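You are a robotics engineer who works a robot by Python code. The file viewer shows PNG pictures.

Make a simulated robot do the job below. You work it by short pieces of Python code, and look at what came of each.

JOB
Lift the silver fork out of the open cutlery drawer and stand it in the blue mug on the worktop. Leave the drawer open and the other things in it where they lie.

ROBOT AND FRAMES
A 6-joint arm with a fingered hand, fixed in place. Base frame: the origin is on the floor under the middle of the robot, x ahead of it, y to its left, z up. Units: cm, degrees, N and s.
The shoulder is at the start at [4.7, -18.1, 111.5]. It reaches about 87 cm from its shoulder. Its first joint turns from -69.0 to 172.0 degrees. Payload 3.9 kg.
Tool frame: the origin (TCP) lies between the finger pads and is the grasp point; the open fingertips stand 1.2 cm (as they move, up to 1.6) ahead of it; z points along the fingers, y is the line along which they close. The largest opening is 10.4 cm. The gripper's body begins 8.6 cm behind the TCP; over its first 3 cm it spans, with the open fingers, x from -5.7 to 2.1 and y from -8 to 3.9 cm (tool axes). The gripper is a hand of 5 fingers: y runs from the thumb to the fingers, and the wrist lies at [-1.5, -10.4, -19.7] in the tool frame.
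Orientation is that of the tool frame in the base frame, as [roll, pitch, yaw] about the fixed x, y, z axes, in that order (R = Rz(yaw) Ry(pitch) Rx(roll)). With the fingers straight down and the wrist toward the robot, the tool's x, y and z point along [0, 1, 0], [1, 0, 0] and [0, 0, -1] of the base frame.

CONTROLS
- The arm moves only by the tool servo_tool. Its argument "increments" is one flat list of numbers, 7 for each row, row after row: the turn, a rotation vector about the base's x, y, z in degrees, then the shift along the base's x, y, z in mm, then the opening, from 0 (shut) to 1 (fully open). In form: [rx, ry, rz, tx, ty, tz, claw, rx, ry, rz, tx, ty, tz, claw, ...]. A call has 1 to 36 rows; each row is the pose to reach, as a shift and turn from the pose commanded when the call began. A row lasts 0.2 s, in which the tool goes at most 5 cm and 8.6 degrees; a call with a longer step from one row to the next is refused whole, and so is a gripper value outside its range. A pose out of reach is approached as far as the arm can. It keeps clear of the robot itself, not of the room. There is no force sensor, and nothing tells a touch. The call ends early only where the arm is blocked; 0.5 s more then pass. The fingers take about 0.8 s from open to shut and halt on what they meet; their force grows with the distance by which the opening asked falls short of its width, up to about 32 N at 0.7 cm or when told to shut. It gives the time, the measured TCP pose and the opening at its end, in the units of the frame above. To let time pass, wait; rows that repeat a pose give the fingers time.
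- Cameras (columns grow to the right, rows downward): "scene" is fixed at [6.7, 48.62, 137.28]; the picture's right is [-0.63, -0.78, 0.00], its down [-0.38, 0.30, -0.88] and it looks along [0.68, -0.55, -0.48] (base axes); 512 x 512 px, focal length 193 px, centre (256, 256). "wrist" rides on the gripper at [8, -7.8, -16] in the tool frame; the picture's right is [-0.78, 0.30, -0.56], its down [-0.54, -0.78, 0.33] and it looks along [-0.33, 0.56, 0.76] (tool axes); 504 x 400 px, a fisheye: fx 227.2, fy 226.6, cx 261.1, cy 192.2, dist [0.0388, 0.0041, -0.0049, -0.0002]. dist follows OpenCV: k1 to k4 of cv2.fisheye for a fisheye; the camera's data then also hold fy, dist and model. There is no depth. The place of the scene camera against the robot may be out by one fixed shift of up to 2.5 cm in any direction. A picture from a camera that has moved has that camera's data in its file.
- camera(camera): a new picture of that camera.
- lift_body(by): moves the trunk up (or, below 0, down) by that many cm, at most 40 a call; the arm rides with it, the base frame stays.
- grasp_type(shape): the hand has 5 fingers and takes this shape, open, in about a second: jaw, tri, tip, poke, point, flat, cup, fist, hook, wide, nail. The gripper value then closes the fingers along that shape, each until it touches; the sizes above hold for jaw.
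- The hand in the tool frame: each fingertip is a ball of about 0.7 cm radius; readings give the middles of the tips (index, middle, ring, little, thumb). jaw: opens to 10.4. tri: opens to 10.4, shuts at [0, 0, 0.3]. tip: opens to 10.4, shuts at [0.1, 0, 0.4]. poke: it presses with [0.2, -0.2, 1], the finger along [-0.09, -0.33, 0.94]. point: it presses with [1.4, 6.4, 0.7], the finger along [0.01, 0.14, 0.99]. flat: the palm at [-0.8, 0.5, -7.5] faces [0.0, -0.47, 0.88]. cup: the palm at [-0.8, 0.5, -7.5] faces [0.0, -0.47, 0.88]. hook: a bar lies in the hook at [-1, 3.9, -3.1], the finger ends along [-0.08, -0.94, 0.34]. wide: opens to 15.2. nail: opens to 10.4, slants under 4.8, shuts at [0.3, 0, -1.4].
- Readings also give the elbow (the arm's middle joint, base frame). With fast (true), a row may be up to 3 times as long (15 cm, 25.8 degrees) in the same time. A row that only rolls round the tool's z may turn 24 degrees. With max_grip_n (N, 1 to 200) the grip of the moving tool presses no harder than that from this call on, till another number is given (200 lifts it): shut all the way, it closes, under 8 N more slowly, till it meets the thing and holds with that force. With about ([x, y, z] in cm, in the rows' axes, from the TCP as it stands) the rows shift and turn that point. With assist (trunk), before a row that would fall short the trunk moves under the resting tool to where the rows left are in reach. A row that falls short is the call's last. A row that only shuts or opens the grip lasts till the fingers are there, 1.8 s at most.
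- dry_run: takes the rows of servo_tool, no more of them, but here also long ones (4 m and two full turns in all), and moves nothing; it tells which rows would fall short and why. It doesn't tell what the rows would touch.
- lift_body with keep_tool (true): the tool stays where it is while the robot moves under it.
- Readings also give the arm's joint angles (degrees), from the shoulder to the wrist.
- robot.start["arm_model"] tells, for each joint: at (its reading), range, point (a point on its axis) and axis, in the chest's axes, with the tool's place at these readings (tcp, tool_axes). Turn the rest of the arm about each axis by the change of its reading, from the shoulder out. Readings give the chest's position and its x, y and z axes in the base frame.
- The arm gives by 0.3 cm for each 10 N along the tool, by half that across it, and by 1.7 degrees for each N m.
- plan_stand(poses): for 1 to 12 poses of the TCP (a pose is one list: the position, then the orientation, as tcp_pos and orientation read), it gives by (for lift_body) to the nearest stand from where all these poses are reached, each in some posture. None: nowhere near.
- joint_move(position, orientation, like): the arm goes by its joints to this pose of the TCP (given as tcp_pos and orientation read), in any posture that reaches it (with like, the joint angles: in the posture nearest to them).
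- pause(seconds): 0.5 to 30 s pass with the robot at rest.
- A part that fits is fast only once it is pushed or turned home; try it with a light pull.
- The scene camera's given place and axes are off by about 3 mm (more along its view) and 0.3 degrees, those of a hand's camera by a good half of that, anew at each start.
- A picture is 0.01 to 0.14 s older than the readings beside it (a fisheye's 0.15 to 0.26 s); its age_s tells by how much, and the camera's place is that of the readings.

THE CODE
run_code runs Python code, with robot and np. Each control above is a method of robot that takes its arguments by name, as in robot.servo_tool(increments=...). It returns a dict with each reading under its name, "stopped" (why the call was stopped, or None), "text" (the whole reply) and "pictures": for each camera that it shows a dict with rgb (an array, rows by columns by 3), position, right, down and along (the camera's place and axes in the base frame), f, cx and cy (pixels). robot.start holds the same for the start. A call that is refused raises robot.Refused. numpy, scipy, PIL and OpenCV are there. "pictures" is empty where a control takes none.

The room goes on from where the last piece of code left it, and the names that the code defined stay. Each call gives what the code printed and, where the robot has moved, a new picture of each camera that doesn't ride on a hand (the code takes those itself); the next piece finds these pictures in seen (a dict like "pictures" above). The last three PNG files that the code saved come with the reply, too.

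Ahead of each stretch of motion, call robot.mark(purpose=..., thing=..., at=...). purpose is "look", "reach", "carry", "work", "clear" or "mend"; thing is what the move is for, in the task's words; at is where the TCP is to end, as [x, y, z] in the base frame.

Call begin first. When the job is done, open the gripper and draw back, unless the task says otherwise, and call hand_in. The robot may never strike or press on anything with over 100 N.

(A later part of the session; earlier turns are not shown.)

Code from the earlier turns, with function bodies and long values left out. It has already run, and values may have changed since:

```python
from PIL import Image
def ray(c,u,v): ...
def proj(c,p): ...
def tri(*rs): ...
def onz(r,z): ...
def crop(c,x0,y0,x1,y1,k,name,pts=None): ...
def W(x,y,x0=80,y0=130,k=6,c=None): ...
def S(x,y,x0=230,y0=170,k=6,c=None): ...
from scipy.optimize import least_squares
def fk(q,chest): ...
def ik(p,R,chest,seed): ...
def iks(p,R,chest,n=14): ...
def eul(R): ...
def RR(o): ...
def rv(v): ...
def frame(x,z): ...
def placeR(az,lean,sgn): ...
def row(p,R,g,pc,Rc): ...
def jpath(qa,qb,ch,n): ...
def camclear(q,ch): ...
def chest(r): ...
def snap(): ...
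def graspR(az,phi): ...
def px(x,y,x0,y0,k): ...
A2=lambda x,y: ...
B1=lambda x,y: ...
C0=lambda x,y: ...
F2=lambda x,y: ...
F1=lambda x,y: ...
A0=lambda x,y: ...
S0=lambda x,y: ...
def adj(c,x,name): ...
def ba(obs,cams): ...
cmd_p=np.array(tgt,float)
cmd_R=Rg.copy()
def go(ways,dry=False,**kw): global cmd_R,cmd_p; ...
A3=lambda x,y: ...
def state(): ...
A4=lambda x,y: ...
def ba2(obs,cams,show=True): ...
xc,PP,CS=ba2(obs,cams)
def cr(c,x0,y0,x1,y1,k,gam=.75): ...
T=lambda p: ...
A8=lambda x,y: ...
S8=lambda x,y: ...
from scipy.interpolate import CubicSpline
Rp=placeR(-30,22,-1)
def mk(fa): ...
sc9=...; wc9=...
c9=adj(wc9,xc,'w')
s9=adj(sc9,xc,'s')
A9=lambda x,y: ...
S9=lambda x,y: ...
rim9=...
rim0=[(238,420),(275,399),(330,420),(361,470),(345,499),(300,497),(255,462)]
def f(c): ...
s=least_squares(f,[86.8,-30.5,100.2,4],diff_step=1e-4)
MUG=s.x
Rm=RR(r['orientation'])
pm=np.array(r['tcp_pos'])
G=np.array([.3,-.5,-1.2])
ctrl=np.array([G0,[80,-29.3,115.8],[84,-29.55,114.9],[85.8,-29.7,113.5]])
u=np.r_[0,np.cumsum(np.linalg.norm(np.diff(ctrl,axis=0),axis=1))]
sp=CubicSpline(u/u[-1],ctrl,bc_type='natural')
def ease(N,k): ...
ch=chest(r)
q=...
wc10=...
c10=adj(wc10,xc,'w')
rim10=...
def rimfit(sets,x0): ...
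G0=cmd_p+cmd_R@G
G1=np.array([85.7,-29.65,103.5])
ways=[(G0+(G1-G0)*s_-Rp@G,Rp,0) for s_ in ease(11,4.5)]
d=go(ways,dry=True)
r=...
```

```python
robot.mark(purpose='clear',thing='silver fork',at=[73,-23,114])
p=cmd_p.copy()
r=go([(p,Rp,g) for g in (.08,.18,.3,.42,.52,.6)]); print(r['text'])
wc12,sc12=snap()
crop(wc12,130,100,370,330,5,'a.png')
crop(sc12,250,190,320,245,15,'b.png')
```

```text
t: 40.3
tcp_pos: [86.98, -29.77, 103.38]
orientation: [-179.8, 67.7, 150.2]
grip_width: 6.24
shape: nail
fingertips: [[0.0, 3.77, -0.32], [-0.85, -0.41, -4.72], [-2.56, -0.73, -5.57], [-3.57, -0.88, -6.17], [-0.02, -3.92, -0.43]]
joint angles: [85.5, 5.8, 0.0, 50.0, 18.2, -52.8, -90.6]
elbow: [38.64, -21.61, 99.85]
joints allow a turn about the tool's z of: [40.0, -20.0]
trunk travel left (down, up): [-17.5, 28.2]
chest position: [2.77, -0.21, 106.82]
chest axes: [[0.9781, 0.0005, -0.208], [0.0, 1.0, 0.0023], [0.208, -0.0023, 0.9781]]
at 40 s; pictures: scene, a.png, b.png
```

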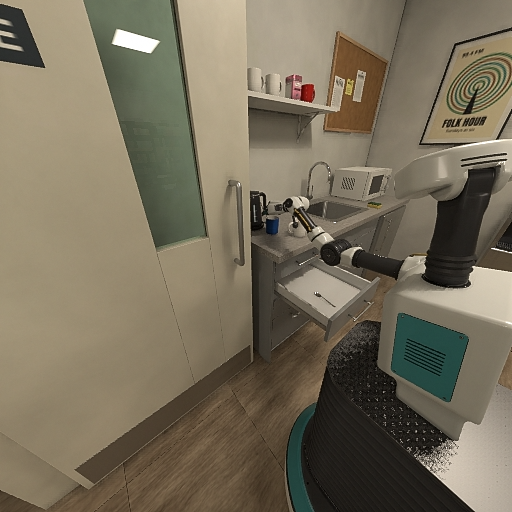

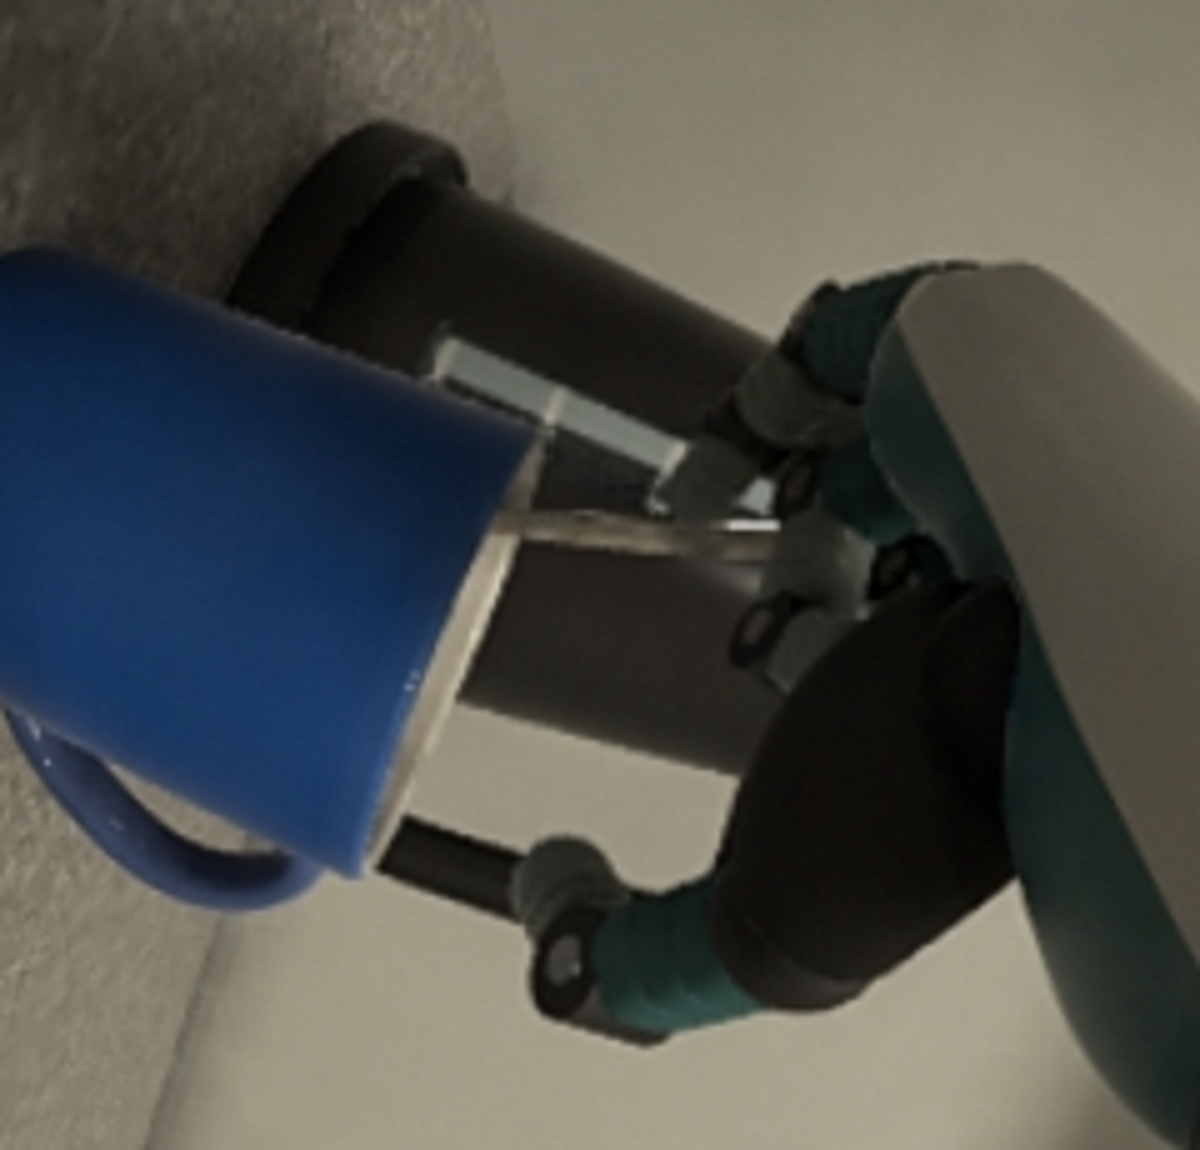

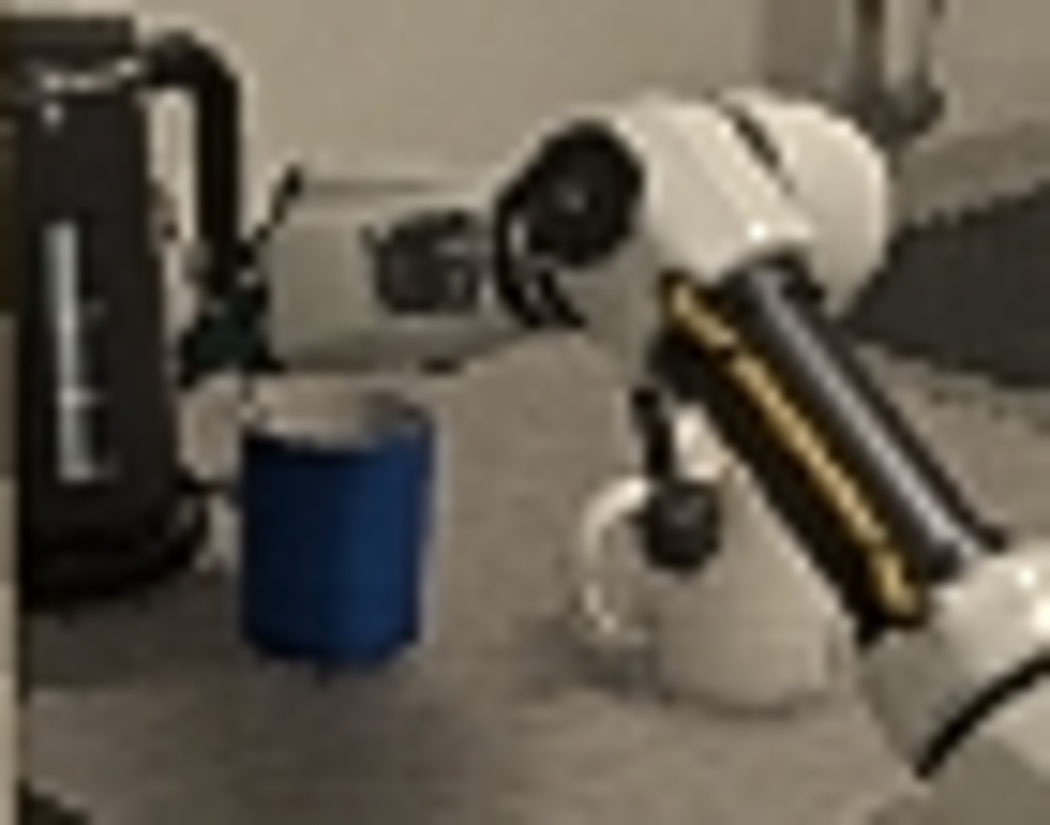

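```python
zt=Rp[:,2]; p=cmd_p.copy()
ctrl=np.array([p,p-4*zt,p-10*zt+[-.5,-.5,.6],[71.5,-24,113]])
u=np.r_[0,np.cumsum(np.linalg.norm(np.diff(ctrl,axis=0),axis=1))]; sp=CubicSpline(u/u[-1],ctrl,bc_type='natural')
ways=[(sp(s_),Rp,float(np.clip(.6+.6*max(0,s_-.15),0,1))) for s_ in ease(12,4.5)]
d=go(ways,dry=True); print(d['text'])
if d['text'].startswith('every row'):
    robot.mark(purpose='clear',thing='silver fork',at=[71.5,-24,113])
    r=go(ways); print(r['text'])
    wc13,sc13=snap()
    Image.fromarray(wc13['rgb']).resize((1260,1000),Image.LANCZOS).save('w.png')
    crop(sc13,230,170,420,360,6,'s.png')
```

```text
every row is in reach
fingertips at the last pose, as now bent (base frame): [[73.2, -20.6, 113.1], [67.8, -22.3, 115.6], [67.5, -22.5, 117.4], [67.3, -22.5, 118.7], [69.2, -27.2, 113.1]]
t: 43.0
tcp_pos: [71.5, -24.13, 113.24]
orientation: [-179.8, 67.9, 150.2]
grip_width: 9.86
shape: nail
fingertips: [[-0.06, 5.82, 0.18], [-0.85, -0.41, -4.72], [-2.56, -0.73, -5.57], [-3.57, -0.88, -6.17], [-0.02, -5.94, 0.21]]
joint angles: [76.5, -0.4, 0.0, 97.2, 8.2, -89.6, -79.3]
elbow: [37.52, -17.71, 94.55]
joints allow a turn about the tool's z of: [220.0, -110.0]
trunk travel left (down, up): [-17.5, 28.2]
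chest position: [2.7, -0.16, 106.83]
chest axes: [[0.9783, 0.0004, -0.2074], [0.0, 1.0, 0.0019], [0.2074, -0.0019, 0.9783]]
at 43 s; pictures: scene, w.png, s.png
```

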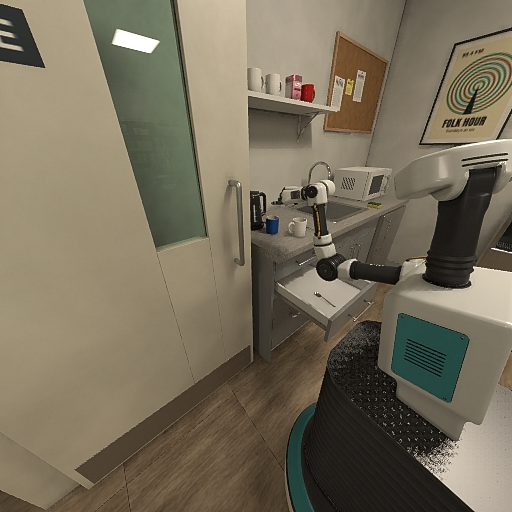

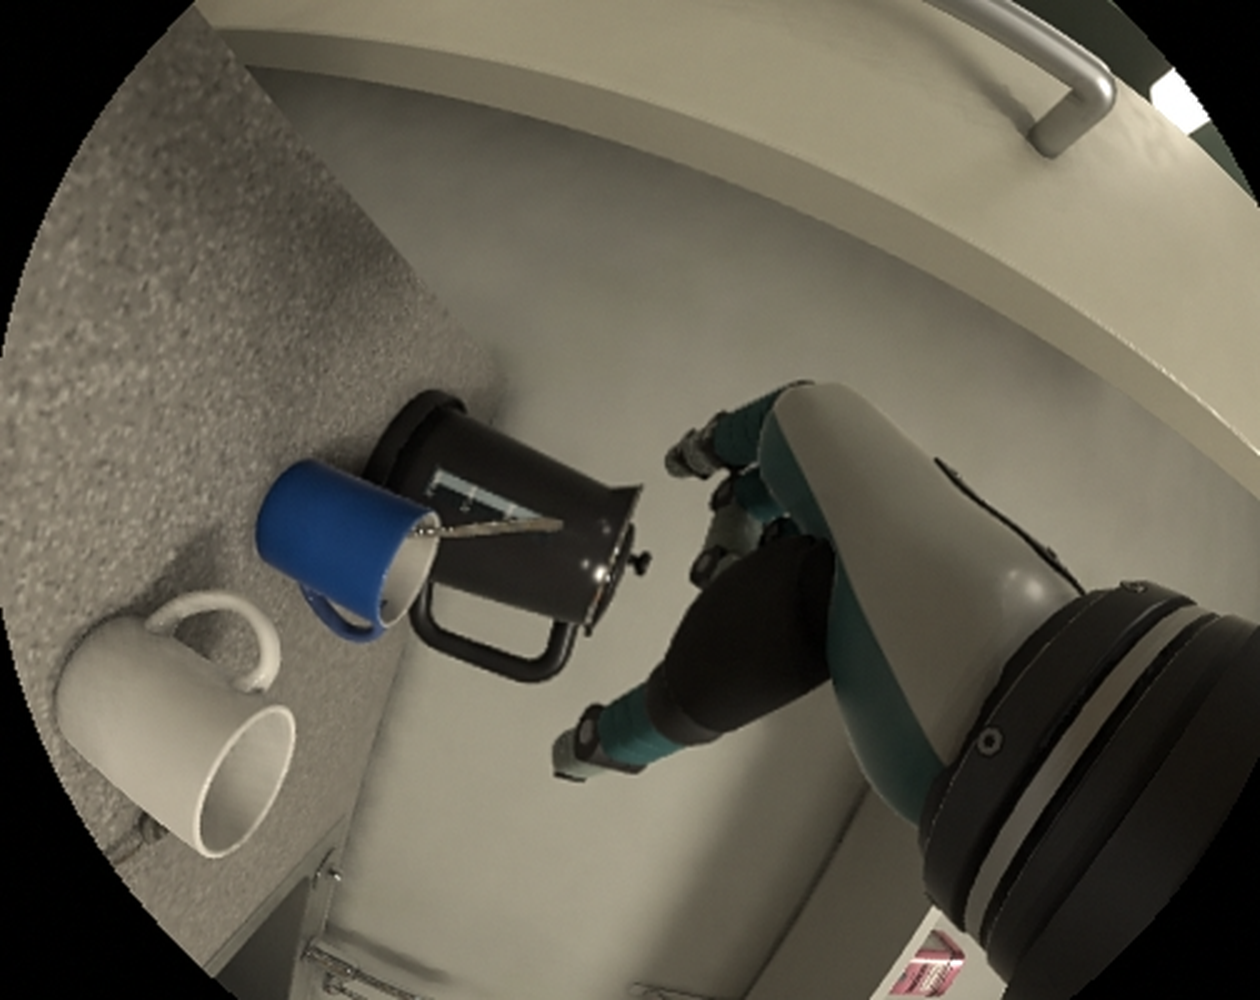

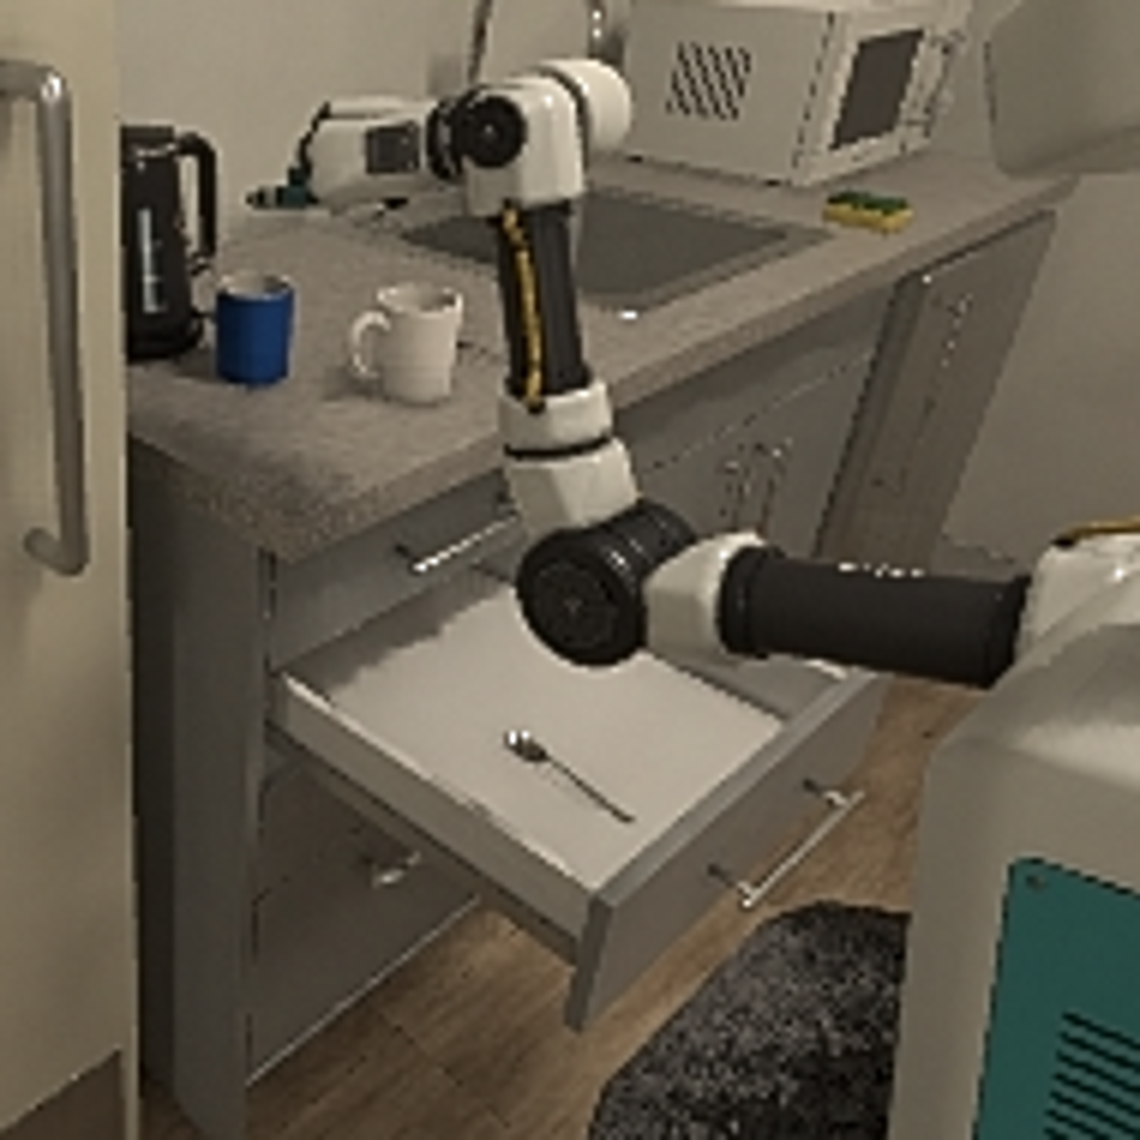

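Request:
hand_in()

```text
Handed in.
```

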